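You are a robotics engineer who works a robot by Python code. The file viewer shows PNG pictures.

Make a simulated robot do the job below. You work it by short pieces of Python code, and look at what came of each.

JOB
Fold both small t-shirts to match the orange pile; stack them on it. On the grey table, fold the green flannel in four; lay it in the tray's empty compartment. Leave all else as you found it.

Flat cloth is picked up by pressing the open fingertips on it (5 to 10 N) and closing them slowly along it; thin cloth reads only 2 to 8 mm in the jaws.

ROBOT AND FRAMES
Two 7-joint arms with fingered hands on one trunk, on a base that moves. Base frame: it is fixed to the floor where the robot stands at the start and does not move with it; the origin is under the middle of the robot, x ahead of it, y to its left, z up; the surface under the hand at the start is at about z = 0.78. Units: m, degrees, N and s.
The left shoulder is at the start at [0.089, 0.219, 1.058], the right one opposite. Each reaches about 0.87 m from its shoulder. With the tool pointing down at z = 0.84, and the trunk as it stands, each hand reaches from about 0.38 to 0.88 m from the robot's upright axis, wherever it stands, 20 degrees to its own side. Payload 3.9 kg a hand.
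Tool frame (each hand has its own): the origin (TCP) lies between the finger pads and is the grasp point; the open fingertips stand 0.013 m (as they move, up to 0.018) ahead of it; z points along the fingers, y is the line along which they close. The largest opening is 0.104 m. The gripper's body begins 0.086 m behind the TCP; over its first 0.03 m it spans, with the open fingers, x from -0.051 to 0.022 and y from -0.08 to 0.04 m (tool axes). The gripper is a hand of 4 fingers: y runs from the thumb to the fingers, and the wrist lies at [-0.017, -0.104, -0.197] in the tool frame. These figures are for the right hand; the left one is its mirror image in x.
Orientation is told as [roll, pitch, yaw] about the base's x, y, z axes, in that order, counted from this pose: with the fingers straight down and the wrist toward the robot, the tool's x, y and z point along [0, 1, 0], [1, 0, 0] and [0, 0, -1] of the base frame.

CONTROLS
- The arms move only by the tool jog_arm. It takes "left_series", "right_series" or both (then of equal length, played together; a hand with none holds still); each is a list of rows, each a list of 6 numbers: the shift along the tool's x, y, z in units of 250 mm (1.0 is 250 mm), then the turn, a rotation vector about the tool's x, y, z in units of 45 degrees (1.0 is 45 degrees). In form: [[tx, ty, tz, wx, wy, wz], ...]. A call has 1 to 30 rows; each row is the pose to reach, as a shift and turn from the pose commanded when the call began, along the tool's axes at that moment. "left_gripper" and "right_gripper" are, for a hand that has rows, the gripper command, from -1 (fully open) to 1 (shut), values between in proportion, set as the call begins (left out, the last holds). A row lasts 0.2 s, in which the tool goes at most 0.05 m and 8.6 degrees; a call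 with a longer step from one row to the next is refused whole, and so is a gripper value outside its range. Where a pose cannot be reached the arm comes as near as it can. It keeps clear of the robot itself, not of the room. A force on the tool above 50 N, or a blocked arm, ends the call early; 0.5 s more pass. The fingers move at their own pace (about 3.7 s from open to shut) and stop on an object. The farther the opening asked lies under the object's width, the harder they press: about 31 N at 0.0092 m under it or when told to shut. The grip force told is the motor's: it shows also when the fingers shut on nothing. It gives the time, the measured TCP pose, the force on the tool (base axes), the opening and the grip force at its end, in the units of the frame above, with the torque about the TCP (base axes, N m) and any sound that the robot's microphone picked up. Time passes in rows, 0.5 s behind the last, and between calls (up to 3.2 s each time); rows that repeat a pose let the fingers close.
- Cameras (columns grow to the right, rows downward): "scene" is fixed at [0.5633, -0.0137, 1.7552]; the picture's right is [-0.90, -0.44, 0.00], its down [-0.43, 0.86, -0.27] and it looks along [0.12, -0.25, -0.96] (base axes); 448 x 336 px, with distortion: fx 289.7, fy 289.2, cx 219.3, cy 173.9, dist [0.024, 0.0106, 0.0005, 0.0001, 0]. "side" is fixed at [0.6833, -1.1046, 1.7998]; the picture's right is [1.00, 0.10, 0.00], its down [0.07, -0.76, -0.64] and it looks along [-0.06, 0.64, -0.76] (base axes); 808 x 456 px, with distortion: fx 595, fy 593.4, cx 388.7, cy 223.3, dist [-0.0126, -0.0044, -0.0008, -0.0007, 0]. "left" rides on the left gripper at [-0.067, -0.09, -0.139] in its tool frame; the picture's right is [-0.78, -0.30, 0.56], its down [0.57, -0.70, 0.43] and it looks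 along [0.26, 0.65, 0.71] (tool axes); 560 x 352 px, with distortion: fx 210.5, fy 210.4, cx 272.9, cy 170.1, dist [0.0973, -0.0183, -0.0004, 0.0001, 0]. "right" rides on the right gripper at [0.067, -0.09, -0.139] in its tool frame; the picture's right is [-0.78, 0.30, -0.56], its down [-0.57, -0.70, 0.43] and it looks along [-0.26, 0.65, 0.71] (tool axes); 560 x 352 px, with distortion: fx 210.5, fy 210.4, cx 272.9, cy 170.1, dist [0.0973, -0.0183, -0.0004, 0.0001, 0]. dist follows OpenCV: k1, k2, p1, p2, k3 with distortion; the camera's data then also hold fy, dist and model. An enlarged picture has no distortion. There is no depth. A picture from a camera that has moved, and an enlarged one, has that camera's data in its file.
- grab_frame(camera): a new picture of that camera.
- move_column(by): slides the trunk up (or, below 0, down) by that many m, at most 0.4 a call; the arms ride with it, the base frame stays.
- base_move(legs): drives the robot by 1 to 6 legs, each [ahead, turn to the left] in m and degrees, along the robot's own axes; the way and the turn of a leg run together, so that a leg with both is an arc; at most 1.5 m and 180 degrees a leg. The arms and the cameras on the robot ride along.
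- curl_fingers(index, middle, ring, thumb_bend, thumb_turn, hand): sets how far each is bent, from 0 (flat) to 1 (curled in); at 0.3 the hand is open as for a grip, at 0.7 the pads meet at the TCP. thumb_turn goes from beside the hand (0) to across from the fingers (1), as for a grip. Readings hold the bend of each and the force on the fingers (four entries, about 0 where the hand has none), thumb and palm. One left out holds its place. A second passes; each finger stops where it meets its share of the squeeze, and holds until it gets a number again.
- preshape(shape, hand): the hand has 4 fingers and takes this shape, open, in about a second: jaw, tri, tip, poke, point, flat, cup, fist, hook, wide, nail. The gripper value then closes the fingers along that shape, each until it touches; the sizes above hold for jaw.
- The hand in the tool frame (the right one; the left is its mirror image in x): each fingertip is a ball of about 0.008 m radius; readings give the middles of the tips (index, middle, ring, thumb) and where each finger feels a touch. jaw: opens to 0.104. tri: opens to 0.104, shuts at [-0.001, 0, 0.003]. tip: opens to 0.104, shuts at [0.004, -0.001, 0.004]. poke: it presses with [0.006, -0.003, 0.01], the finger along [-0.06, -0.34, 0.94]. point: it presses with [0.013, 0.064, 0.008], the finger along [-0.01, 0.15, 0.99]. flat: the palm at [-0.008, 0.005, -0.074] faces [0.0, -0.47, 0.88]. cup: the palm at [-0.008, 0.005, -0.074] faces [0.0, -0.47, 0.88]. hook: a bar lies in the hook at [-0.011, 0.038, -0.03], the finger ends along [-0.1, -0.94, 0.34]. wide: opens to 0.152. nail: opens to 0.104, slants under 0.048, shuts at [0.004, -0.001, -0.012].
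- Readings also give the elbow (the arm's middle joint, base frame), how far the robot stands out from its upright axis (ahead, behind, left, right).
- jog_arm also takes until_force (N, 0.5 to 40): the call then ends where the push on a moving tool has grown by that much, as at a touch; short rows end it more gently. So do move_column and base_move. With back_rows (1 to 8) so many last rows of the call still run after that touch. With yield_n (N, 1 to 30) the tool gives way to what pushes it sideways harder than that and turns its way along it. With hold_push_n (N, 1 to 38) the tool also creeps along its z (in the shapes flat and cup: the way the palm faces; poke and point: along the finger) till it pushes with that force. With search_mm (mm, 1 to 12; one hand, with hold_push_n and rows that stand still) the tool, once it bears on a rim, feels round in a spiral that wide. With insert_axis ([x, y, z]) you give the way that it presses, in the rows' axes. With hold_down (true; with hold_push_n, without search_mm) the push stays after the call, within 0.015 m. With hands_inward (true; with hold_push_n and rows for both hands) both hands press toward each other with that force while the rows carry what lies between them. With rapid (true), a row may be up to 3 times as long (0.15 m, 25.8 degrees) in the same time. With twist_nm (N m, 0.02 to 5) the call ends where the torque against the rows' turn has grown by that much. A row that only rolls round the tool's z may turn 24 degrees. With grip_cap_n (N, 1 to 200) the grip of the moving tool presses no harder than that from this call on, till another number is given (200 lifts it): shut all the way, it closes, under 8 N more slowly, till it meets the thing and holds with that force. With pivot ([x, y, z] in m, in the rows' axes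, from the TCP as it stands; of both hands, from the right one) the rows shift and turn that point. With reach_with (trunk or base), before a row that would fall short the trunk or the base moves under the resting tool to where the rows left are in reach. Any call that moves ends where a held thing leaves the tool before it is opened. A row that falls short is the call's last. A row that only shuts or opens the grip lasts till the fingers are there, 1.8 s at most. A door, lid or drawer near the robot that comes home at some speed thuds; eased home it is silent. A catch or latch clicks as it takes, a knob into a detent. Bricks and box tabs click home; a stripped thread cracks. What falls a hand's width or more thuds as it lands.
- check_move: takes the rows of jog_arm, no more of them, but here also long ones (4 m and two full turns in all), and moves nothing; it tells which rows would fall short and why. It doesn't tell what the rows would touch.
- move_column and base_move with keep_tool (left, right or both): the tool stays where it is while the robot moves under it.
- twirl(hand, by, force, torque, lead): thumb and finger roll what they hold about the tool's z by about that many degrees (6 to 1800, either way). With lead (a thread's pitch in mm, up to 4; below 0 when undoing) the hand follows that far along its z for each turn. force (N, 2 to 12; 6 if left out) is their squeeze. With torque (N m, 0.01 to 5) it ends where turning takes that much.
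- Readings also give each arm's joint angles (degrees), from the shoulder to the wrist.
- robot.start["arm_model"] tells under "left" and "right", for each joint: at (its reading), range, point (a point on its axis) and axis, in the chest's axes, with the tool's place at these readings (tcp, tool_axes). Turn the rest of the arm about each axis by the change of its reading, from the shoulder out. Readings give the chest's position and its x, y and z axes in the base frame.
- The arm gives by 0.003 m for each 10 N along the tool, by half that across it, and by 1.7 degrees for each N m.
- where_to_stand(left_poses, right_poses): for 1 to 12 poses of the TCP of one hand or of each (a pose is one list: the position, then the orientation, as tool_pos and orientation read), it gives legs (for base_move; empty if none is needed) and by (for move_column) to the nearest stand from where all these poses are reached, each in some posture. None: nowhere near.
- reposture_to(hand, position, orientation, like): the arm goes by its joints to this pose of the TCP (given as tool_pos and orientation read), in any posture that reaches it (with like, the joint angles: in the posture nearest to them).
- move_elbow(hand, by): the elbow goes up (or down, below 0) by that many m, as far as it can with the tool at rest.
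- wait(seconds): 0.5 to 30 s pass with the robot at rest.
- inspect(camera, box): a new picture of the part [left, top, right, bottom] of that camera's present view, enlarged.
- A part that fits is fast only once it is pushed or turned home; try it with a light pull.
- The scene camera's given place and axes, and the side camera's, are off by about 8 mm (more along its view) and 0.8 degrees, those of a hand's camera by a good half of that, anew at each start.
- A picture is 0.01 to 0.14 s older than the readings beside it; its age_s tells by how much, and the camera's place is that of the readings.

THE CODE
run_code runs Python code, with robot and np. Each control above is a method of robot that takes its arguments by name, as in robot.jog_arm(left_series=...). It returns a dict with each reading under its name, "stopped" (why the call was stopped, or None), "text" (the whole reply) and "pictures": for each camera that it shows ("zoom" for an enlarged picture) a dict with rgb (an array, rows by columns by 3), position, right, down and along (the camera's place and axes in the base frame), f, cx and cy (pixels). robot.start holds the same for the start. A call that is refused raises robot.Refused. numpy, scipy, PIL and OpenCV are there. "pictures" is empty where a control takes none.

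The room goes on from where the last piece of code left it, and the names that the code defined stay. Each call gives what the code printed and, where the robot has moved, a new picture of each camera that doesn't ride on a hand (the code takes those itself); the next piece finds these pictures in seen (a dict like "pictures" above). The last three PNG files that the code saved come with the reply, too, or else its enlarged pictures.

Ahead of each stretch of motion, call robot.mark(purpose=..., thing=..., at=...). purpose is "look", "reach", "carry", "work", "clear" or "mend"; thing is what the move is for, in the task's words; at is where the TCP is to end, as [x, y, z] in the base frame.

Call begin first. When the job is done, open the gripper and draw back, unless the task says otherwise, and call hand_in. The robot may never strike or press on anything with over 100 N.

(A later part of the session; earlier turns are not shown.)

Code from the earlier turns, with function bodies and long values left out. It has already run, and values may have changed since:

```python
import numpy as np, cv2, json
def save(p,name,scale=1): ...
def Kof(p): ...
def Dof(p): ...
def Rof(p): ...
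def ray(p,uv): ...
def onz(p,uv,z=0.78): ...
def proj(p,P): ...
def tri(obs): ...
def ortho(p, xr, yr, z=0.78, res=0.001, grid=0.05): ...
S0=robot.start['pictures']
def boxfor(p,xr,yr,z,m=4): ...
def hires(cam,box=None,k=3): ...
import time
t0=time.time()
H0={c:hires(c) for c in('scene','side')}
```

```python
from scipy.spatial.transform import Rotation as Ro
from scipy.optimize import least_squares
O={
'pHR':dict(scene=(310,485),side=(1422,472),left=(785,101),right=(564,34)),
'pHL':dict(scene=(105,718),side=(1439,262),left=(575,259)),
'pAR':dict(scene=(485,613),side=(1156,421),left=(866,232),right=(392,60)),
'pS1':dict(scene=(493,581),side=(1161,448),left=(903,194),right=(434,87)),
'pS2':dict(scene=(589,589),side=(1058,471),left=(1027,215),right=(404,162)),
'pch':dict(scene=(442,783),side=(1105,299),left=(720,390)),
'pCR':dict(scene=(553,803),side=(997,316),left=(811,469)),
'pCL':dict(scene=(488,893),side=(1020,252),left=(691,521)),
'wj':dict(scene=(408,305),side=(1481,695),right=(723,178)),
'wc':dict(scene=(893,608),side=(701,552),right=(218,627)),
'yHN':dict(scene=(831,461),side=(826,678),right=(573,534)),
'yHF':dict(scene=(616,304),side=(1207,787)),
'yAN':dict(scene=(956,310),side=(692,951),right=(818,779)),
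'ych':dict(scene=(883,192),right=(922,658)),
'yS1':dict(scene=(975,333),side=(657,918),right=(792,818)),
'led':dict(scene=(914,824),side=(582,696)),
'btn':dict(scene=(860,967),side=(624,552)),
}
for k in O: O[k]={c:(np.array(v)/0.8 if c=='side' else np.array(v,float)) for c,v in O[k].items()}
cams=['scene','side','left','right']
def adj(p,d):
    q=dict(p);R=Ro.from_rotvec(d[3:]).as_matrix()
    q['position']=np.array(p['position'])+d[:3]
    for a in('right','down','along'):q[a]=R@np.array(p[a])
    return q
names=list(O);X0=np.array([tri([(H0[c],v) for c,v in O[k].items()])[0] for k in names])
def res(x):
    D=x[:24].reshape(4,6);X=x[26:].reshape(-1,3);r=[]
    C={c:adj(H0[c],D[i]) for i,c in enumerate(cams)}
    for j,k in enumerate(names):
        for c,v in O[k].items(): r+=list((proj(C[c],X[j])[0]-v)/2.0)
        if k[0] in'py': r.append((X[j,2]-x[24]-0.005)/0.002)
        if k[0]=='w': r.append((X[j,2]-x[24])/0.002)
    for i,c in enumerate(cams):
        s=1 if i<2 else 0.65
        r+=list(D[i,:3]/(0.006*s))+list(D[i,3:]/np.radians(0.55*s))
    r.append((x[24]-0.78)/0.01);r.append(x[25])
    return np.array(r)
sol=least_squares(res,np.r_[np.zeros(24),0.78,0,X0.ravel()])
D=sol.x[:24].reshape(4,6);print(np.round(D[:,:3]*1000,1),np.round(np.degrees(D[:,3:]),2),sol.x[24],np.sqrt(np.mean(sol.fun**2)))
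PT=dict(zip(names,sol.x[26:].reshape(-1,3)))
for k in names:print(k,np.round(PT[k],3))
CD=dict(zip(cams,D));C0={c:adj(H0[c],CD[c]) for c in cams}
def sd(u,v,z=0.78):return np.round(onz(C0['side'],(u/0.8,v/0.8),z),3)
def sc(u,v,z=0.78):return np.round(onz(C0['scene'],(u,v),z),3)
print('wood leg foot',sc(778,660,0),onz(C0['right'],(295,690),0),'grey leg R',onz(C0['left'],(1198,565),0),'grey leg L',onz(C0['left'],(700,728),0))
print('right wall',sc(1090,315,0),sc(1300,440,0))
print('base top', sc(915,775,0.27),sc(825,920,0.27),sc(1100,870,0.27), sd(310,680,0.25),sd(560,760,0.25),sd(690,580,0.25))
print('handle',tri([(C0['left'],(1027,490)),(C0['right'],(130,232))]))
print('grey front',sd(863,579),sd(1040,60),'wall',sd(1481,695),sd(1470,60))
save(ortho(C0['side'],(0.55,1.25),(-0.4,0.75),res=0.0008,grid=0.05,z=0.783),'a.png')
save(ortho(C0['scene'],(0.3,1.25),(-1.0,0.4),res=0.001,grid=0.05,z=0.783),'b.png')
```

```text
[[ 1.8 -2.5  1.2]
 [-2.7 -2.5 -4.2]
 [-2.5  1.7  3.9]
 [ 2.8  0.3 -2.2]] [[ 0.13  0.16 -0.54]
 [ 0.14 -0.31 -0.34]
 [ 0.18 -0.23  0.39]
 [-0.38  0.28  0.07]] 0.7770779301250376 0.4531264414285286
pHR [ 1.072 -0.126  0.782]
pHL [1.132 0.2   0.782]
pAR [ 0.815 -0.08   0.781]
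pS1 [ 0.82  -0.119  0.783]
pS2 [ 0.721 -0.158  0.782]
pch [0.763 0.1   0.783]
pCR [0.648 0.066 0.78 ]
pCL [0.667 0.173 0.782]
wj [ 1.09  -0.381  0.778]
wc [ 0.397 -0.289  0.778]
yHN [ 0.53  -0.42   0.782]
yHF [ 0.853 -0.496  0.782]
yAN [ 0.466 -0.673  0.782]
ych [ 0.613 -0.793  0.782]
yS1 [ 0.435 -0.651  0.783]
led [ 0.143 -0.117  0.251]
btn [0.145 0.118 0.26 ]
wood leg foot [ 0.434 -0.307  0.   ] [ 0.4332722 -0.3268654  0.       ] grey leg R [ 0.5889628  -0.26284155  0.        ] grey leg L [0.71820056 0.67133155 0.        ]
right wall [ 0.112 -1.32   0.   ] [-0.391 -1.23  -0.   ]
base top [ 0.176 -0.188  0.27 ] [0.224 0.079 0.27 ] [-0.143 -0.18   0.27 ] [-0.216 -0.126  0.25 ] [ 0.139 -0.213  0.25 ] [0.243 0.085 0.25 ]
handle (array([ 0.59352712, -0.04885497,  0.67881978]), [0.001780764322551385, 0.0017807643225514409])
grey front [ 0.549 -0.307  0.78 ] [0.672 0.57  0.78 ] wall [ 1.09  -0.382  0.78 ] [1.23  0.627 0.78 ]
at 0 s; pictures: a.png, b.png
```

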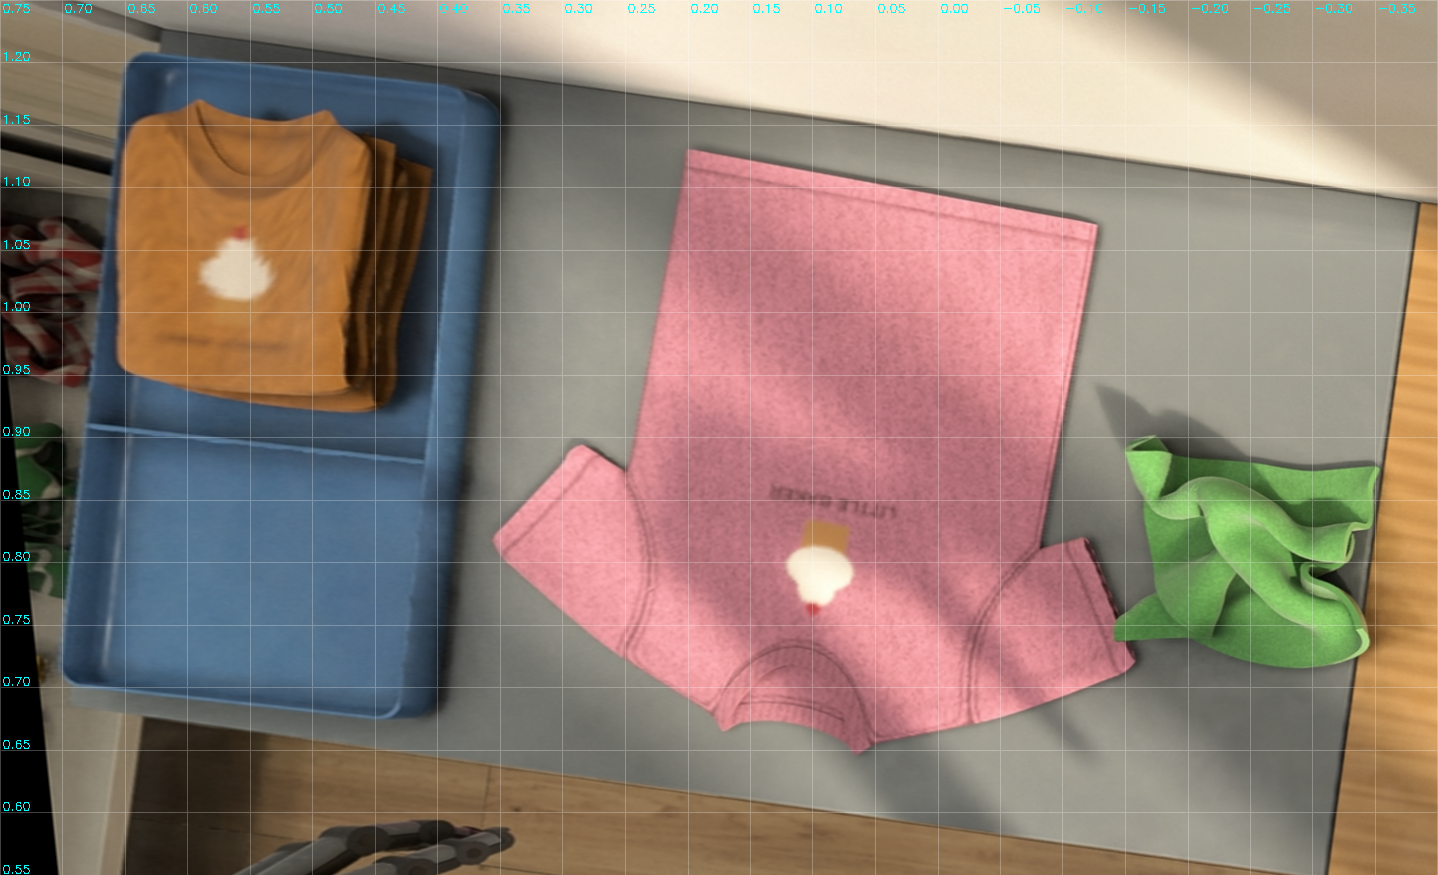

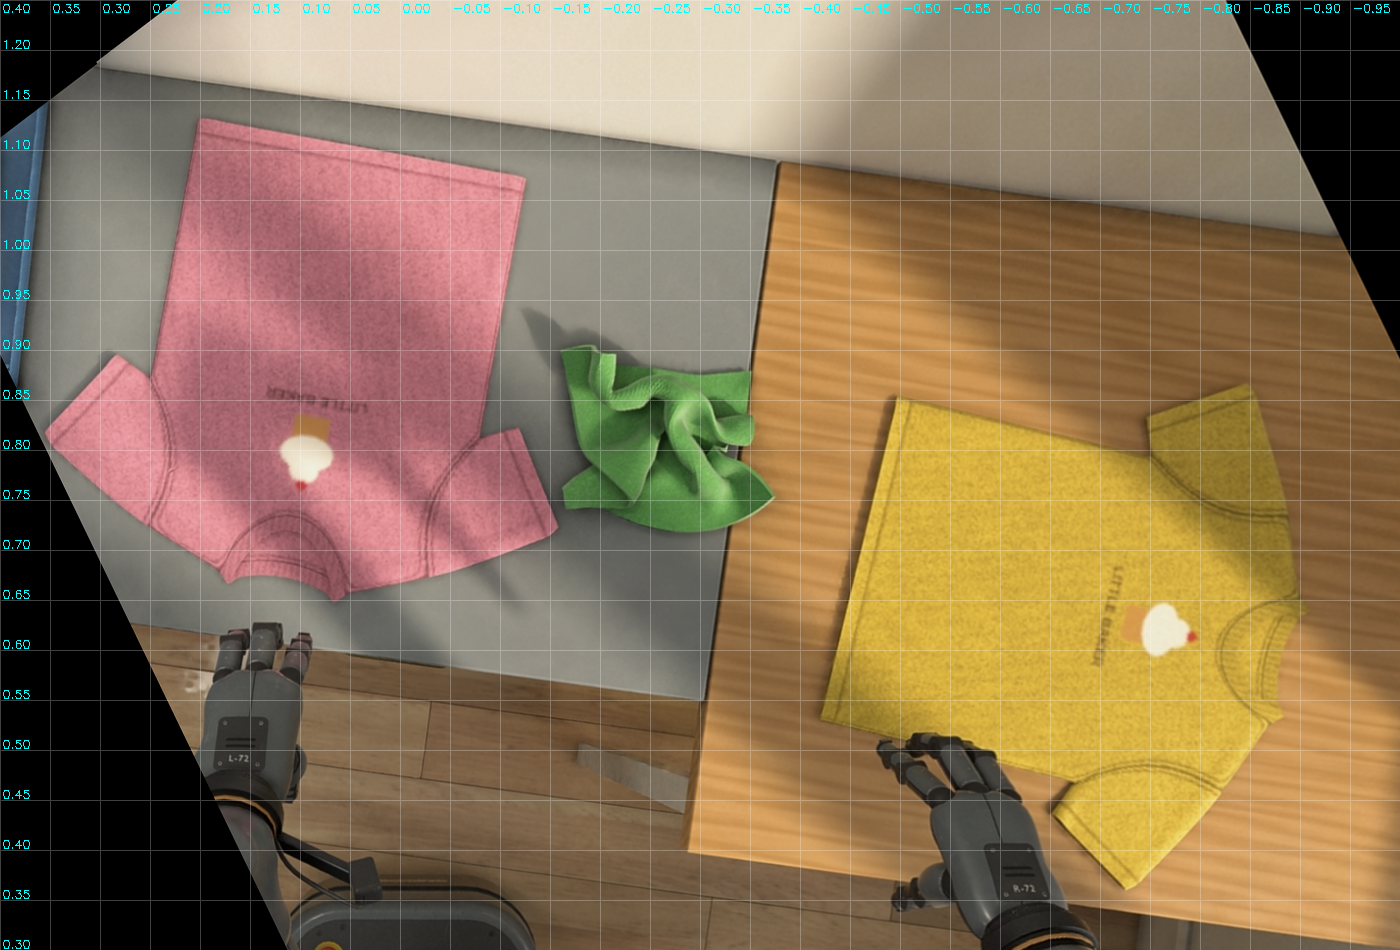

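```python
AM=robot.start['arm_model']
R0=np.array([[0,1,0],[1,0,0],[0,0,-1.]]).T
def rot(ax,deg): return Ro.from_rotvec(np.radians(deg)*np.array(ax,float)/np.linalg.norm(ax)).as_matrix()
def Rz(d): return rot([0,0,1],d)
def ori2R(o): return Ro.from_euler('xyz',o,degrees=True).as_matrix()@R0
def R2ori(R): return Ro.from_matrix(R@R0.T).as_euler('xyz',degrees=True)
def _rod(a,t):
    K=np.array([[0,-a[2],a[1]],[a[2],0,-a[0]],[-a[1],a[0],0]]);return np.eye(3)+np.sin(t)*K+(1-np.cos(t))*K@K
ARM={h:dict(at=np.array(AM[h]['at']),pt=np.array(AM[h]['point']),ax=np.array(AM[h]['axis'])/np.linalg.norm(AM[h]['axis'],axis=1)[:,None],tcp=np.array(AM[h]['tcp']),R=np.array(AM[h]['tool_axes']).T,rng=np.array(AM[h]['range'])) for h in AM}
def fk(h,q):
    A=ARM[h];R=np.eye(3);t=np.zeros(3);pts=[];axs=[]
    for i in range(7):
        pts.append(R@A['pt'][i]+t);axs.append(R@A['ax'][i])
        Ri=_rod(A['ax'][i],np.radians(q[i]-A['at'][i]));t=t+R@(A['pt'][i]-Ri@A['pt'][i]);R=R@Ri
    return R@A['tcp']+t,R@A['R'],np.array(pts),np.array(axs)
def ik(h,p,R,q0,it=60,mg=4):
    A=ARM[h];q=np.array(q0,float);lo=A['rng'][:,0]+mg;hi=A['rng'][:,1]-mg;mid=(lo+hi)/2;half=(hi-lo)/2
    for k in range(it):
        P,Q,pts,axs=fk(h,q)
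        e=np.r_[p-P,0.25*Ro.from_matrix(R@Q.T).as_rotvec()]
        J=np.vstack([np.cross(axs,P-pts).T,0.25*axs.T])
        Ji=J.T@np.linalg.inv(J@J.T+1e-4*np.eye(6))
        g=-((q-mid)/half)**5*0.25*(k<it-12)
        dq=np.degrees(Ji@e+(np.eye(7)-Ji@J)@g);dq*=min(1,15/max(1e-9,np.abs(dq).max()))
        q=np.clip(q+dq,lo,hi)
    P,Q,pts,axs=fk(h,q)
    return q,np.linalg.norm(p-P),np.degrees(np.linalg.norm(Ro.from_matrix(R@Q.T).as_rotvec())),pts
def tochest(stand,p,R):
    x,y,psi,zc=stand;Rb=Rz(psi);return Rb.T@(np.array(p)-[x,y,zc]),Rb.T@R
def margin(h,q): r=ARM[h]['rng'];return np.minimum(q-r[:,0],r[:,1]-q).min()
def trystand(stand,h,p,R,q0=None):
    pc,Rc=tochest(stand,p,R);q,ep,er,pts=ik(h,pc,Rc,ARM[h]['at'] if q0 is None else q0)
    return q,ep,er,(Rz(stand[2])@pts.T).T+[stand[0],stand[1],stand[3]]
TH=-7.9;RR=Rz(TH)
def W(u,v,z=0.78): return RR@np.array([u,v,z])
def UV(p): return RR.T@np.array(p)
a=np.array([0.983,-0.183,0]);n=np.array([0.183,0.983,0]);c0=np.array([0.657,0.12,0.79])
Sp=c0+0.05*a-0.092*n;Hp=c0+0.427*a-0.092*n
print(UV(Sp),UV(Hp))
Rg=ori2R([0,0,-100.5])
for u,v,psi,zc in[(0.42,0.39,-50,1.046),(0.42,0.39,-50,1.2),(0.42,0.39,-65,1.2),(0.42,0.5,-65,1.15),(0.38,0.35,-45,1.15),(0.36,0.3,-35,1.15),(0.4,0.45,-55,1.15),(0.42,0.3,-55,1.2)]:
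    b=W(u,v);st=(b[0],b[1],psi+TH,zc);print(u,v,psi,zc)
    for h,p in(('left',Hp),('right',Sp)):
        q,ep,er,pts=trystand(st,h,p,Rg);print('  ',h,np.round(q),round(ep,4),round(er,1),'m',round(margin(h,q)),'elb',np.round(UV(pts[3]),2))
# chest size
print(tri([(C0['scene'],(1141,928)),(C0['side'],(445/0.8,246/0.8))]))
```

```text
[0.67996625 0.11496271 0.79      ] [1.05652258 0.09756218 0.79      ]
0.42 0.39 -50 1.046
   left [ 41.  70. -40.  95.  89. -56. -17.] 0.0 0.0 m 49 elb [0.92 0.52 0.99]
   right [-62. 143.  75. 140.  80. -88. 168.] 0.2159 36.8 m 4 elb [ 0.26 -0.04  1.2 ]
0.42 0.39 -50 1.2
   left [ 37.  59. -50.  82.  85. -42. -26.] 0.0 0.0 m 62 elb [0.91 0.49 1.09]
   right [  -8.   -9.  -56.   97.  -49. -100.   87.] 0.0 0.0 m 14 elb [0.33 0.26 0.92]
0.42 0.39 -65 1.2
   left [ 15.  81. -40.  93.  96. -31. -25.] 0.0 0.0 m 51 elb [0.93 0.48 1.15]
   right [   4.  -10.  -68.   89.  -38. -102.   90.] 0.0 0.0 m 13 elb [0.33 0.24 0.92]
0.42 0.5 -65 1.15
   left [ 33.  69. -42.  82.  87. -43. -18.] 0.0 0.0 m 62 elb [0.93 0.51 1.07]
   right [  59.   19.  -86.  105.   27. -106.  124.] 0.0 0.0 m 9 elb [0.34 0.09 1.01]
0.38 0.35 -45 1.15
   left [ 41.  57. -43.  78.  88. -53. -34.] 0.0 0.0 m 62 elb [0.86 0.48 1.05]
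   right [  81.   18. -101.  117.   61. -105.  168.] 0.0 0.0 m 4 elb [ 0.5  -0.06  1.11]
0.36 0.3 -35 1.15
   left [ 49.  45. -44.  66.  89. -58. -43.] 0.0 0.0 m 57 elb [0.82 0.44 1.04]
   right [  72.   19.  -96.  117.   60. -111.  168.] 0.0127 6.2 m 4 elb [ 0.53 -0.09  1.07]
0.4 0.45 -55 1.15
   left [ 40.  59. -44.  77.  86. -48. -25.] 0.0 0.0 m 67 elb [0.9  0.5  1.05]
   right [  65.   24.  -92.  112.   39. -108.  142.] 0.0 0.0 m 7 elb [0.39 0.01 1.05]
0.42 0.3 -55 1.2
   left [ 16.  79. -39.  96.  96. -34. -32.] 0.0 0.0 m 48 elb [0.91 0.47 1.14]
   right [ -17.  -16.  -69.   90.  -58. -100.   92.] 0.0 0.0 m 7 elb [0.33 0.23 0.94]
(array([ 0.13045246, -0.07661794,  0.94329817]), [0.0009782839736432502, 0.0009782839736432415])
at 0 s; pictures: none, as the robot has not moved
```

```python
out=[]
for u in(0.34,0.38,0.42):
  for v in(0.35,0.42,0.49):
    for psi in(-40,-55,-70):
      for zc in(1.1,1.2):
        b=W(u,v);st=(b[0],b[1],psi+TH,zc)
        ql,ep,er,_=trystand(st,'left',Hp,Rg)
        if ep>0.002 or ql[3]<25: continue
        row=[u,v,psi,zc,round(margin('left',ql))]
        for yw in(-60,-75,-90):
            q,ep,er,pts=trystand(st,'right',Sp,ori2R([0,0,yw]))
            row.append((round(margin('right',q)) if ep<0.002 else -1,np.round(q).astype(int).tolist()))
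        out.append(row)
out.sort(key=lambda r:-r[6][0])
for r in out[:14]:print(r)
```

```text
[0.38, 0.49, -70, 1.2, 67, (36, [43, 13, -79, 95, 7, -76, 76]), (30, [44, 8, -81, 91, 6, -85, 90]), (21, [46, 3, -81, 86, 8, -94, 103])]
[0.34, 0.49, -70, 1.1, 59, (36, [69, 14, -84, 100, 30, -79, 88]), (29, [76, 11, -88, 97, 36, -86, 105]), (-1, [-62, 143, 68, 130, 57, -76, 155])]
[0.42, 0.49, -70, 1.2, 62, (38, [35, 18, -77, 102, 3, -77, 72]), (28, [35, 13, -77, 99, -1, -87, 85]), (19, [35, 7, -77, 94, -2, -96, 96])]
[0.38, 0.49, -70, 1.1, 63, (33, [64, 21, -84, 109, 27, -82, 87]), (26, [72, 17, -88, 106, 33, -89, 106]), (-1, [-62, 143, 66, 132, 55, -75, 154])]
[0.34, 0.42, -70, 1.1, 62, (30, [73, 10, -89, 104, 31, -85, 98]), (25, [82, 5, -93, 101, 41, -90, 116]), (-1, [-62, 143, 72, 137, 60, -82, 165])]
[0.34, 0.49, -70, 1.2, 51, (30, [49, 7, -82, 86, 12, -73, 80]), (25, [52, 2, -84, 82, 13, -82, 94]), (21, [55, -2, -85, 76, 17, -90, 108])]
[0.42, 0.35, -40, 1.2, 66, (26, [-14, 11, -59, 118, -39, -86, 65]), (25, [-17, 2, -58, 112, -48, -90, 73]), (17, [-18, -6, -56, 106, -55, -96, 83])]
[0.38, 0.49, -55, 1.2, 49, (34, [31, 26, -70, 106, 1, -81, 78]), (24, [30, 20, -69, 102, -2, -91, 89]), (15, [30, 14, -68, 97, -4, -100, 99])]
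[0.42, 0.42, -40, 1.2, 60, (23, [-4, 23, -55, 121, -25, -86, 68]), (24, [-9, 11, -51, 115, -36, -91, 72]), (19, [-12, 0, -48, 109, -45, -96, 79])]
[0.42, 0.49, -55, 1.2, 65, (31, [22, 30, -66, 113, -4, -81, 74]), (24, [21, 23, -65, 109, -9, -91, 83]), (15, [18, 14, -62, 103, -15, -100, 90])]
[0.38, 0.42, -70, 1.2, 63, (31, [36, 8, -82, 98, 0, -83, 78]), (23, [36, 2, -83, 93, -3, -92, 90]), (14, [36, -3, -82, 87, -2, -101, 102])]
[0.42, 0.35, -55, 1.2, 52, (29, [-1, 8, -69, 110, -32, -86, 64]), (23, [-7, 0, -67, 104, -42, -91, 72]), (15, [-10, -8, -65, 97, -49, -96, 81])]
[0.42, 0.42, -70, 1.2, 52, (32, [26, 12, -79, 105, -8, -83, 71]), (23, [22, 5, -77, 100, -14, -92, 80]), (16, [19, -2, -75, 93, -20, -99, 89])]
[0.42, 0.49, -40, 1.2, 26, (22, [5, 38, -53, 122, -9, -82, 75]), (23, [3, 28, -50, 118, -17, -92, 81]), (16, [0, 15, -46, 112, -27, -99, 84])]
at 0 s; pictures: none, as the robot has not moved
```

```python
from scipy.spatial.transform import Slerp
from scipy.interpolate import PchipInterpolator
ST={'last':robot.start}
def upd(r):
    ST['last']=r;return r
def pose(h,r=None):
    r=r or ST['last'];return np.array(r[h+'_tool_pos'],float),ori2R(r[h+'_orientation'])
def RT(yaw,tilt=0,roll=0):
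    """yaw in the room frame; tilt>0: fingers point forward (along the hand's heading)"""
    return Rz(yaw+TH)@rot([0,1,0],-tilt)@rot([1,0,0],roll)@R0
def show(r=None,tips=False):
    r=r or ST['last'];print('t',r['t'],'stopped:',r['stopped'])
    for h in('left','right'):
        p,R=pose(h,r);o=R2ori(RR.T@R)
        print(' ',h,'uvz',np.round(UV(p),4),'ori',np.round(o,1),'F',r[h+'_contact_force'],'w',r[h+'_gripper_width'],'g',r[h+'_gripper_force'],'q',np.round(r[h+'_joint angles']).astype(int).tolist())
        if tips:print('     tips',r[h+'_fingertips'],r[h+'_finger forces'])
    print('  stand',np.round(stand_room(r),3))
def stand_base(r=None):
    r=r or ST['last'];c=r['chest position'];ax=r['chest axes'][0];return (c[0],c[1],np.degrees(np.arctan2(ax[1],ax[0])),c[2])
def stand_room(r=None):
    s=stand_base(r);p=UV([s[0],s[1],0]);return np.array([p[0],p[1],s[2]-TH,s[3]])
def mkstand(u,v,psi,zc): b=W(u,v);return (b[0],b[1],psi+TH,zc)
def path(wps,step=0.04,astep=7.0,n=None,ease=True):
    """wps: {hand:[(p,R),...]} with equal counts, first = start. Smooth, synchronised rows."""
    hs=list(wps);m=len(wps[hs[0]]);seg=np.zeros(m-1)
    for h in hs:
        for i in range(m-1):
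            (p0,Ra),(p1,Rb)=wps[h][i],wps[h][i+1]
            seg[i]=max(seg[i],np.linalg.norm(p1-p0)/step,np.degrees(Ro.from_matrix(Rb@Ra.T).magnitude())/astep,1e-3)
    s=np.r_[0,np.cumsum(seg)];N=n or int(np.ceil(s[-1]*(1.0)+(2 if ease else 0)))
    while True:
        w=np.ones(N)
        if ease and N>=4: w[0]=w[-1]=0.35;w[1]=w[-2]=0.75
        tt=np.cumsum(w)/w.sum()*s[-1];tt[-1]=s[-1];out={};ok=True
        for h in hs:
            P=PchipInterpolator(s,np.array([x[0] for x in wps[h]]))(tt);Rs=Slerp(s,Ro.from_matrix([x[1] for x in wps[h]]))(np.minimum(tt,s[-1])).as_matrix()
            out[h]=list(zip(P,Rs));al=[wps[h][0]]+out[h]
            for (p0,Ra),(p1,Rb) in zip(al[:-1],al[1:]):
                if np.linalg.norm(p1-p0)>0.048 or np.degrees(Ro.from_matrix(Rb@Ra.T).magnitude())>8.3: ok=False
        if ok:return out
        N+=1
def rows(h,poses,frm=None):
    p0,Ra=frm or pose(h)
    return [list(np.r_[Ra.T@(p-p0)/0.25,np.degrees(Ro.from_matrix(Ra.T@R).as_rotvec())/45].astype(float)) for p,R in poses]
def plan(L=None,R=None,**k):
    w={}
    if L:w['left']=[pose('left')]+L
    if R:w['right']=[pose('right')]+R
    return path(w,**k)
def check(pl):
    r=robot.check_move(**{h+'_series':rows(h,pl[h][:30]) for h in pl});print(r['text'])
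def run(pl,gl=None,gr=None,quiet=False,**k):
    N=len(next(iter(pl.values())));nc=int(np.ceil(N/30));sz=int(np.ceil(N/nc))
    for i in range(0,N,sz):
        a_={h+'_series':rows(h,pl[h][i:i+sz]) for h in pl}
        if gl is not None and 'left' in pl:a_['left_gripper']=gl
        if gr is not None and 'right' in pl:a_['right_gripper']=gr
        r=upd(robot.jog_arm(**a_,**k))
        if r['stopped']:break
    if not quiet:show(r)
    return r
def gv(w): return float(np.clip(1-2*w/0.104,-1,1))
def sim(st,h,poses,q0=None,verbose=True):
    q=np.array(ST['last'][h+'_joint angles']) if q0 is None else q0
    for p,R in poses:
        q,ep,er,pts=trystand(st,h,p,R,q)
        if verbose:print('  ',h,np.round(UV(p),2),np.round(q).astype(int),'err',round(ep,3),round(er,1),'m',round(margin(h,q)),'elb',np.round(UV(pts[3]),2))
    return q
print('left side things',[np.round(UV(sd(*x)),2) for x in[(0,245,0),(130,278,0),(1040,32,0.1),(900,8,0.1),(1040,32,0.3),(1040,32,0.0)]])
for k in('yHN','yHF','yAN','ych'):print(k,np.round(UV(PT[k]),3))
print('collar tips',np.round(UV(sc(897,119,0.783)),3),np.round(UV(sc(964,161,0.783)),3),'sleeve tips',np.round(UV(sc(724,90,0.783)),3),np.round(UV(sc(1051,309,0.783)),3),'armpit far',np.round(UV(sc(745,165,0.783)),3))
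st=mkstand(0.2,-0.5,-8,1.15)
sim(st,'left',[(W(0.835,-0.39,0.79),RT(-5)),(W(0.99,-0.39,1.12),RT(0,30)),(W(0.65,-0.39,0.81),RT(0,30)),(W(0.87,-0.39,0.79),RT(0)),(W(0.72,-0.39,0.82),RT(0,30)),(W(0.65,-0.39,0.79),RT(-90)),(W(0.65,-0.58,0.99),RT(-90)),(W(0.65,-0.78,0.83),RT(-90))])
sim(st,'right',[(W(0.80,-0.755,0.79),RT(-5)),(W(0.99,-0.755,1.12),RT(0,30)),(W(0.65,-0.755,0.81),RT(0,30)),(W(0.95,-0.68,0.79),RT(0)),(W(0.67,-0.68,0.82),RT(0,30)),(W(0.78,-0.39,0.79),RT(90)),(W(0.78,-0.58,0.99),RT(90)),(W(0.78,-0.78,0.83),RT(90,30))])
```

```text
left side things [array([-1.48,  0.79,  0.  ]), array([-1.17,  0.76,  0.  ]), array([0.41, 1.88, 0.1 ]), array([0.08, 1.91, 0.1 ]), array([0.46, 1.54, 0.3 ]), array([0.38, 2.05, 0.  ])]
yHN [ 0.583 -0.343  0.782]
yHF [ 0.913 -0.374  0.782]
yAN [ 0.554 -0.603  0.782]
ych [ 0.716 -0.701  0.782]
collar tips [ 0.756 -0.81   0.783] [ 0.65  -0.801  0.783] sleeve tips [ 0.974 -0.721  0.783] [ 0.456 -0.67   0.783] armpit far [ 0.888 -0.636  0.783]
   left [ 0.84 -0.39  0.79] [ 40  58 -62 105  28 -60  70] err 0.0 0.0 m 39 elb [ 0.5  -0.1   1.04]
   left [ 0.99 -0.39  1.12] [ 66  59 -53  94  27 -62  66] err 0.0 0.0 m 50 elb [ 0.56 -0.14  1.14]
   left [ 0.65 -0.39  0.81] [-12  51 -50 130 -48 -64  89] err 0.0 0.0 m 14 elb [ 0.29 -0.08  0.95]
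   left [ 0.87 -0.39  0.79] [ 34  44 -47  95  23 -67  60] err 0.0 0.0 m 48 elb [ 0.5  -0.15  0.98]
   left [ 0.72 -0.39  0.82] [ -7  43 -41 123 -39 -59  78] err 0.0 0.0 m 21 elb [ 0.31 -0.11  0.92]
   left [ 0.65 -0.39  0.79] [ 48  83 -72 127  98 -36 -40] err 0.0 0.0 m 17 elb [ 0.46 -0.04  1.14]
   left [ 0.65 -0.58  0.99] [ 68  59 -57 126  92 -60  -2] err 0.0 0.0 m 18 elb [ 0.56 -0.14  1.15]
   left [ 0.65 -0.78  0.83] [ 67  16 -74  88  67 -50   2] err 0.0 0.0 m 39 elb [ 0.59 -0.33  1.05]
   right [ 0.8  -0.76  0.79] [ 38  50 -55 100  28 -61  58] err 0.0 0.0 m 44 elb [ 0.39 -0.94  1.01]
   right [ 0.99 -0.76  1.12] [ 69  44 -47  78  33 -50  45] err 0.0 0.0 m 65 elb [ 0.49 -0.89  1.12]
   right [ 0.65 -0.76  0.81] [-11  58 -38 125 -38 -38  85] err 0.0 0.0 m 19 elb [ 0.18 -0.96  0.98]
   right [ 0.95 -0.68  0.79] [ 62  20 -61  50  41 -49  41] err 0.0 0.0 m 43 elb [ 0.51 -0.79  1.04]
   right [ 0.67 -0.68  0.82] [  0  49 -50 124 -36 -51  78] err 0.0 0.0 m 20 elb [ 0.23 -0.93  0.94]
   right [ 0.78 -0.39  0.79] [ 69   6 -66  56  91 -57 -46] err 0.0 0.0 m 29 elb [ 0.53 -0.71  1.05]
   right [ 0.78 -0.58  0.99] [ 72  41 -51  86 105 -77 -42] err 0.0 0.0 m 38 elb [ 0.51 -0.88  1.13]
   right [ 0.78 -0.78  0.83] [ 49  35 -21  45 111 -96 -93] err 0.0 0.0 m 19 elb [ 0.46 -0.88  1.03]
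at 0 s; pictures: none, as the robot has not moved
```

```python
robot.mark(purpose='reach',thing='yellow t-shirt',at=W(0.835,-0.39,0.80).tolist())
r=upd(robot.base_move(legs=[[0,-76],[0.539,0],[0,60]]));print(r['text'])
r=upd(robot.move_column(by=0.10,keep_tool='both'));show(r)
```

```text
t: 9.1
left_tool_pos: [0.6809, -0.5932, 0.9786]
left_orientation: [-0.3, 0.2, -16.2]
left_contact_force: [0.0, 0.0, 0.1]
left_torque: [0.0, 0.0, 0.01]
left_gripper_width: 0.1036
left_gripper_force: 0.0
left_shape: jaw
left_bend: [0.3, 0.3, 0.3, 0.3, 0.98]
left_finger forces: [0.0, 0.0, 0.0, 0.1, 0.0, 0.0]
left_fingertips: [[-0.0124, 0.0591, 0.003], [0.011, 0.0604, 0.0043], [0.035, 0.0598, 0.0003], [0.0003, -0.06, 0.0009]]
left_joint angles: [68.7, 59.4, -47.0, 127.5, 60.7, -96.4, 74.4]
left_elbow: [0.5489, -0.2199, 1.05]
right_tool_pos: [0.4673, -1.0418, 0.9797]
right_orientation: [0.1, -0.3, -16.0]
right_contact_force: [0.1, -0.5, -0.2]
right_torque: [0.06, 0.01, 0.03]
right_gripper_width: 0.1036
right_gripper_force: 0.0
right_shape: jaw
right_bend: [0.3, 0.3, 0.3, 0.3, 0.98]
right_finger forces: [0.1, 0.0, 0.0, 0.1, 0.0, 0.0]
right_fingertips: [[0.0117, 0.0591, 0.0028], [-0.0107, 0.0603, 0.0042], [-0.0349, 0.0604, 0.0004], [0.0002, -0.0602, 0.0011]]
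right_joint angles: [-15.5, 78.2, 40.1, 131.3, 78.9, -83.8, 30.0]
right_elbow: [0.0529, -1.034, 1.0048]
trunk travel left (down, up): [-0.499, 0.441]
robot x, y, heading: [0.1452, -0.5297, -15.7]
stands out: [0.62, 0.24, 0.48, 0.58]
chest position: [0.1401, -0.5291, 1.0458]
chest axes: [[0.9624, -0.2717, 0.0], [0.2717, 0.9624, 0.0004], [-0.0001, -0.0004, 1.0]]
t 11.2 stopped: None
  left uvz [ 0.7568 -0.4944  0.9779] ori [-0.4  0.2 -8.2] F [0.0, 0.0, 0.3] w 0.1036 g 0.0 q [59, 59, -56, 130, 47, -88, 78]
  right uvz [ 0.6058 -0.9673  0.9792] ori [ 0.  -0.3 -8.1] F [0.1, -0.4, -0.2] w 0.1036 g 0.0 q [-24, 71, 30, 135, 65, -73, 29]
  stand [ 0.212 -0.505 -7.901  1.145]
at 11 s; pictures: scene, side
```

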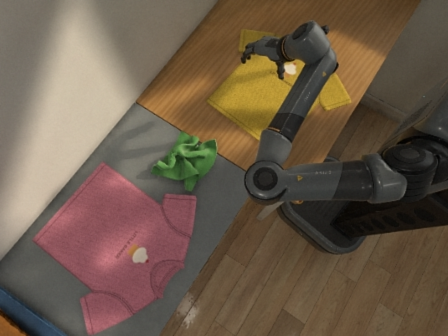

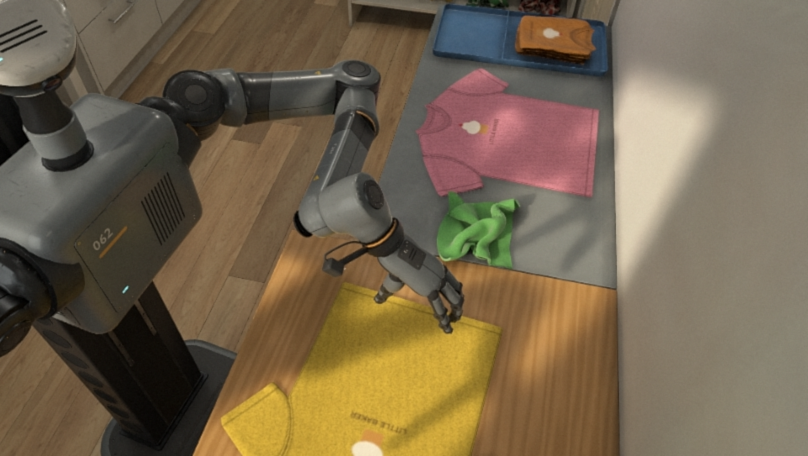

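```python
CDl={c:(Rof(H0[c])@CD[c][:3],Rof(H0[c])@CD[c][3:]) for c in('left','right')}
def cal(p,cam):
    if cam in('scene','side'):return adj(p,CD[cam])
    R=Rof(p).T;return adj(p,np.r_[R@CDl[cam][0],R@CDl[cam][1]])
def toroom(p):
    q=dict(p)
    for k in('position','right','down','along'):q[k]=RR.T@np.array(p[k])
    return q
def snap(cam,box=None,k=None):
    """calibrated picture in room axes"""
    p=hires(cam,box,k) if k else robot.grab_frame(camera=cam)['pictures'][cam]
    return toroom(cal(p,cam))
def zoom(cam,box): return toroom(cal(robot.inspect(camera=cam,box=[int(b) for b in box])['pictures']['zoom'],cam))
def snapr(cam,ur,vr,z=0.783,k=3):
    p=snap(cam);H,W_=p['rgb'].shape[:2]
    uv=proj(p,[[u,v,z] for u in np.linspace(*ur,5) for v in np.linspace(*vr,5)])
    box=[max(0,np.nanmin(uv[:,0])-4),max(0,np.nanmin(uv[:,1])-4),min(W_,np.nanmax(uv[:,0])+4),min(H,np.nanmax(uv[:,1])+4)]
    return snap(cam,box,k)
def marks(im,ur,vr,res,pts,col=(255,0,0)):
    for p in pts: cv2.drawMarker(im,(int((vr[1]-p[1])/res),int((ur[1]-p[0])/res)),col,cv2.MARKER_CROSS,14,1)
    return im
ur=(0.42,1.02);vr=(-0.9,-0.25)
ref=[UV(PT[k]) for k in('yHN','yHF','yAN','ych')]+[(0.756,-0.81),(0.65,-0.801),(0.974,-0.721),(0.456,-0.67),(0.888,-0.636)]
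ims=[marks(ortho(snap(c,k=2),ur,vr,0.783),ur,vr,0.001,ref) for c in('left','right')]
save(np.hstack(ims),'a.png')
```

```text
at 11 s; pictures: a.png
```

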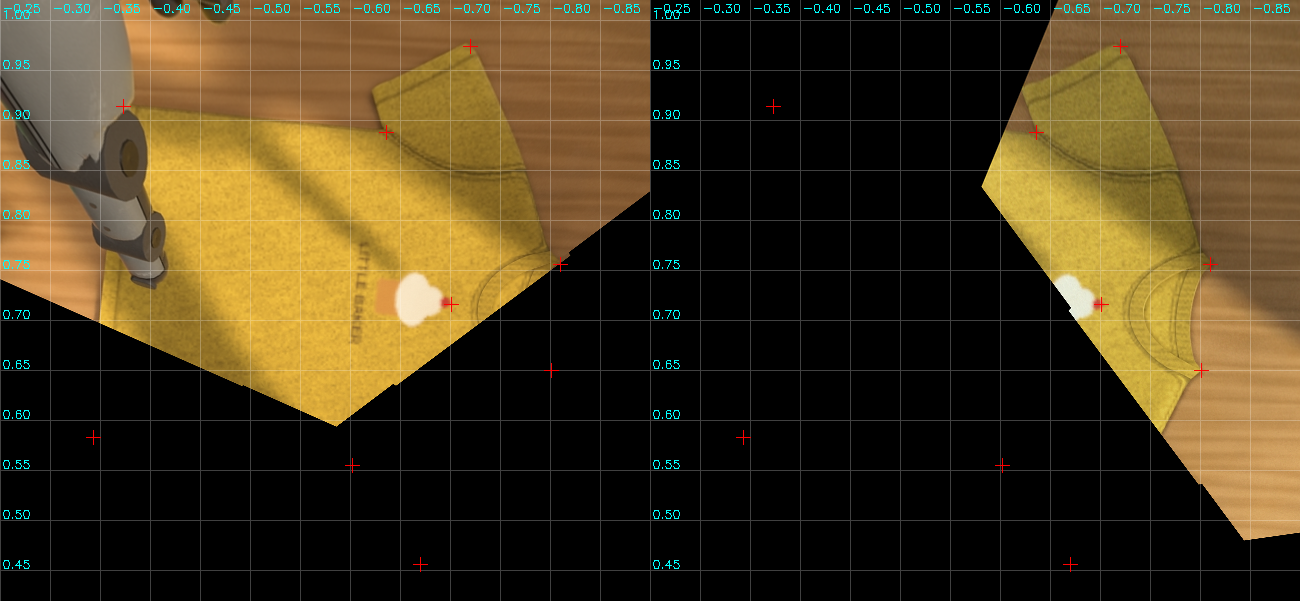

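```python
pL=(0.8316,-0.397);pR=(0.796,-0.751)
robot.mark(purpose='reach',thing='yellow t-shirt',at=W(*pL,0.80).tolist())
pl=plan(L=[(W(pL[0]-0.005,pL[1]-0.005,0.86),RT(-5.7)),(W(*pL,0.812),RT(-5.7))],R=[(W(pR[0]-0.01,pR[1]-0.01,0.86),RT(-5.7)),(W(*pR,0.812),RT(-5.7))])
check(pl)
r=run(pl,gl=gv(0.07),gr=gv(0.07),quiet=True);show(r,True)
save(np.hstack([snap('left')['rgb'],snap('right')['rgb']]),'a.png',1.5)
```

```text
every row is in reach
left fingertips at the last pose, as now bent (base frame): [[0.823, -0.532, 0.81], [0.83, -0.51, 0.809], [0.835, -0.487, 0.813], [0.71, -0.492, 0.812]]
right fingertips at the last pose, as now bent (base frame): [[0.746, -0.855, 0.81], [0.741, -0.878, 0.809], [0.736, -0.901, 0.813], [0.627, -0.839, 0.812]]
t 13.9 stopped: None
  left uvz [ 0.8311 -0.397   0.8127] ori [-0.1  0.  -6.1] F [-0.1, -0.1, 0.2] w 0.0682 g 0.0 q [42, 62, -63, 112, 31, -62, 71]
     tips [[-0.0103, 0.0418, 0.0035], [0.011, 0.0428, 0.0043], [0.0329, 0.0429, 0.0003], [0.0003, -0.0444, 0.0029]] [0.0, 0.0, 0.0, 0.1, 0.1, 0.0]
  right uvz [ 0.7959 -0.7507  0.8132] ori [-0.2 -0.1 -5.9] F [0.0, -0.4, -0.2] w 0.0682 g 0.1 q [34, 50, -50, 107, 27, -68, 58]
     tips [[0.011, 0.0418, 0.0046], [-0.0107, 0.0431, 0.0034], [-0.0325, 0.0429, -0.0004], [-0.0002, -0.0437, 0.0024]] [0.0, 0.1, 0.1, 0.1, 0.0, 0.0]
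  stand [ 0.212 -0.504 -7.907  1.146]
at 14 s; pictures: scene, side, a.png
```

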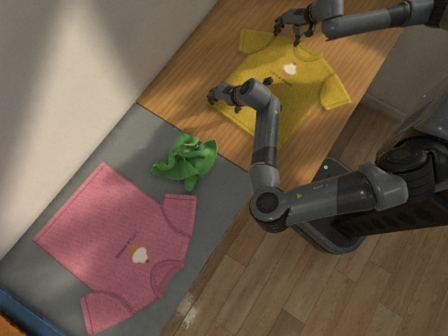

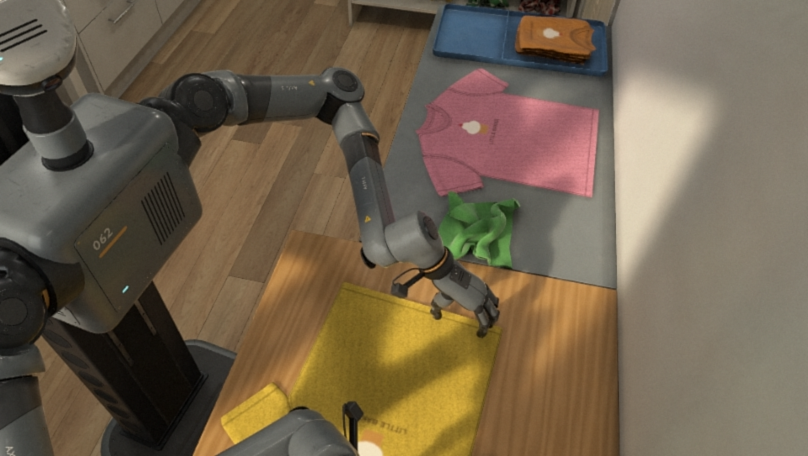

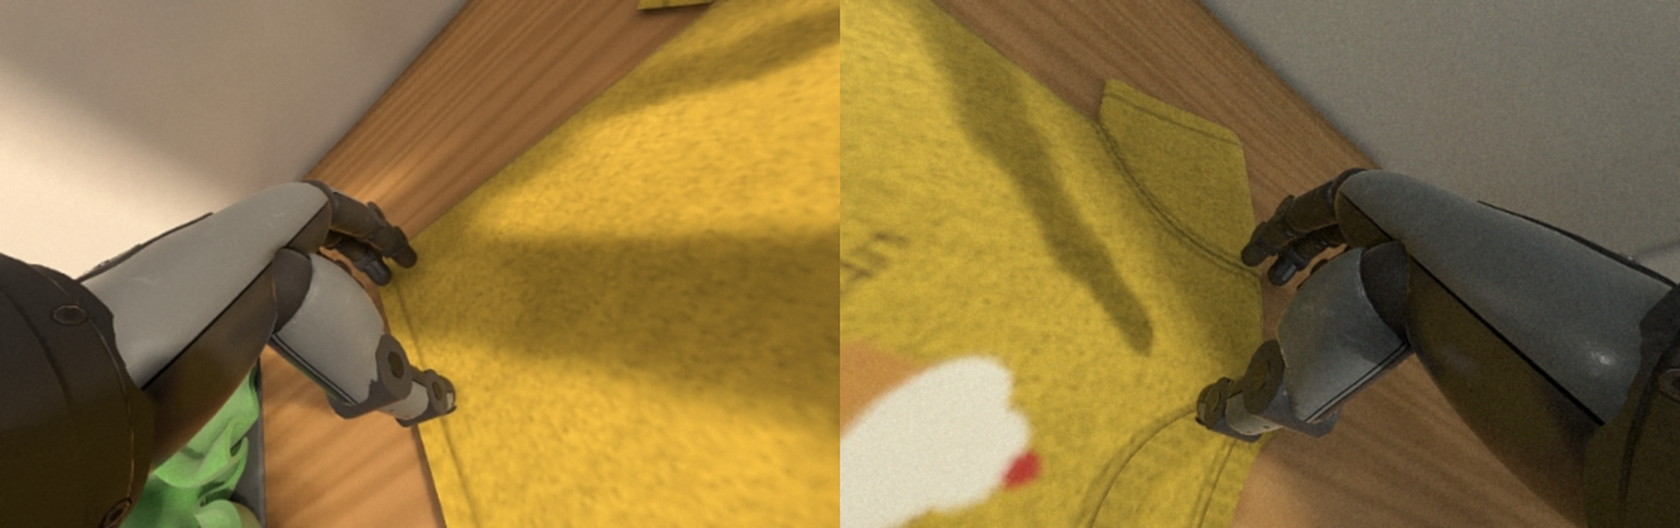

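```python
Z=[0.0]*6
def still(hs,n,g=None,**k):
    a_={h+'_series':[Z]*n for h in hs}
    if g is not None:a_.update({h+'_gripper':g for h in hs})
    return upd(robot.jog_arm(**a_,**k))
B=('left','right')
r=still(B,8,hold_push_n=7);show(r,True)
r=still(B,13,g=1.0,hold_push_n=7);show(r,True)
save(np.hstack([zoom('left',[170,80,400,320])['rgb'],zoom('right',[160,80,390,320])['rgb']]),'a.png',1.5)
```

```text
t 15.9 stopped: None
  left uvz [ 0.8309 -0.3967  0.794 ] ori [-0.  -0.4 -6. ] F [-0.3, 0.9, 4.6] w 0.0682 g 0.1 q [41, 61, -64, 109, 28, -60, 72]
     tips [[-0.0103, 0.0418, 0.0035], [0.011, 0.0428, 0.0043], [0.0329, 0.0429, 0.0003], [0.0003, -0.0444, 0.0029]] [0.1, 0.0, 0.0, 0.1, 0.1, 0.0]
  right uvz [ 0.7966 -0.7509  0.7918] ori [ 0.  -0.3 -5.9] F [-0.1, -0.8, 4.5] w 0.0682 g 0.1 q [33, 48, -51, 104, 25, -65, 58]
     tips [[0.011, 0.0418, 0.0046], [-0.0107, 0.0431, 0.0034], [-0.0325, 0.0429, -0.0004], [-0.0002, -0.0437, 0.0024]] [0.0, 0.0, 0.0, 0.1, 0.0, 0.1]
  stand [ 0.211 -0.504 -7.896  1.146]
t 21.8 stopped: None
  left uvz [ 0.8312 -0.3978  0.7949] ori [-0.2 -0.5 -6.1] F [-0.1, -1.5, 6.8] w 0.0 g 31.5 q [41, 61, -63, 109, 28, -60, 72]
     tips [[-0.0072, 0.0049, 0.0052], [0.0112, 0.0049, 0.0052], [0.0289, 0.0008, 0.0019], [0.0007, -0.0123, 0.003]] [0.0, 0.1, 0.0, 0.0, 0.0, 0.1]
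  right uvz [ 0.7956 -0.7496  0.7928] ori [ 0.2 -0.2 -5.8] F [-1.1, 1.1, 7.7] w 0.0 g 30.7 q [33, 48, -50, 104, 25, -65, 58]
     tips [[0.0067, 0.0041, 0.0047], [-0.0116, 0.0036, 0.0046], [-0.0287, -0.0001, 0.0008], [-0.0008, -0.0135, 0.0019]] [0.1, 0.1, 0.1, 0.0, 0.1, 0.1]
  stand [ 0.21  -0.504 -7.901  1.145]
at 22 s; pictures: scene, side, a.png
```

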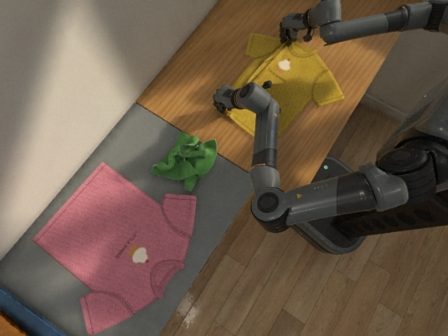

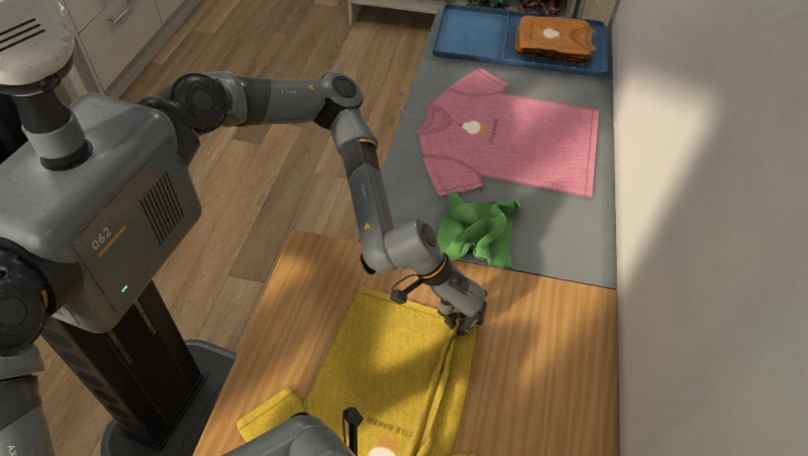

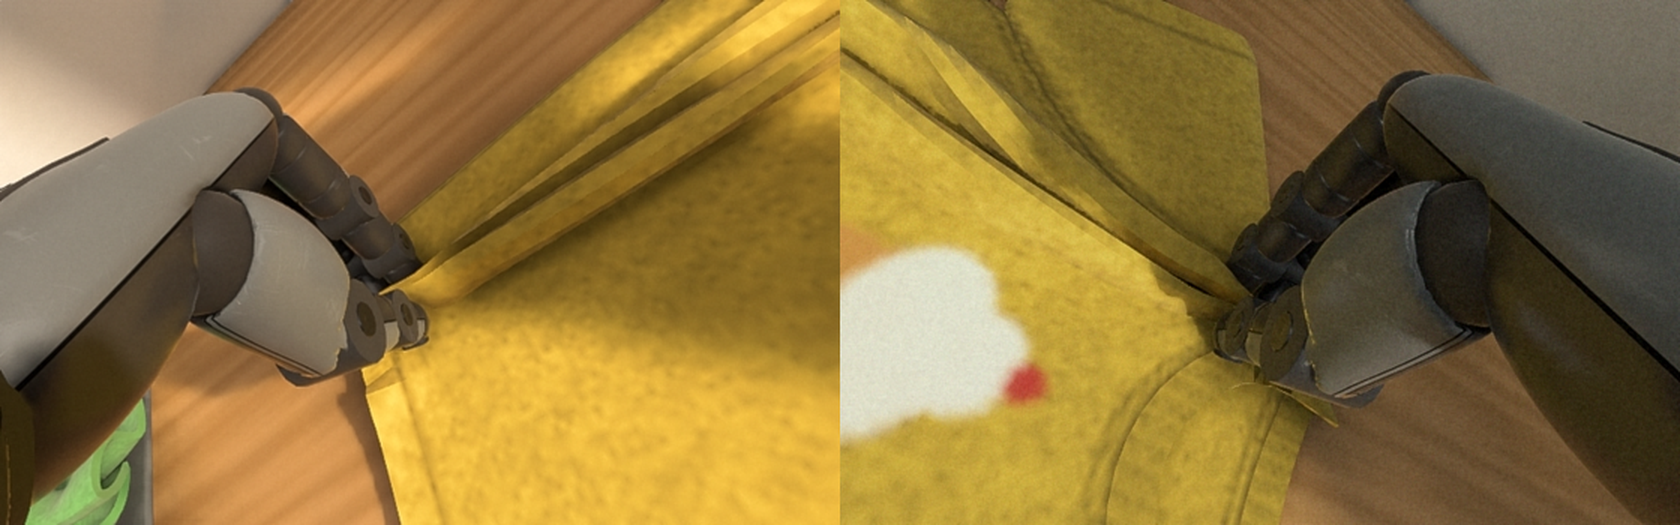

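```python
robot.mark(purpose='work',thing='yellow t-shirt',at=W(0.98,-0.395,1.13).tolist())
pl=plan(L=[(W(0.832,-0.397,0.84),RT(-5)),(W(0.845,-0.396,0.93),RT(-4,8))],R=[(W(0.80,-0.751,0.84),RT(-5)),(W(0.825,-0.753,0.93),RT(-4,8))],step=0.025)
r=run(pl)
save(np.hstack([snap('left')['rgb'],snap('right')['rgb']]),'a.png',1.5)
save(zoom('side',[250,200,600,456]),'b.png',1.3)
```

```text
t 24.5 stopped: None
  left uvz [ 0.8453 -0.3949  0.9238] ori [ 0.4 -7.6 -3.8] F [-0.3, -1.3, 0.3] w 0.0 g 30.9 q [47, 68, -56, 120, 33, -69, 73]
  right uvz [ 0.8259 -0.7537  0.9248] ori [ 0.1 -7.7 -4. ] F [0.4, 1.0, -0.6] w 0.0 g 30.7 q [40, 52, -42, 111, 31, -71, 54]
  stand [ 0.212 -0.504 -7.907  1.146]
at 25 s; pictures: scene, side, a.png, b.png
```

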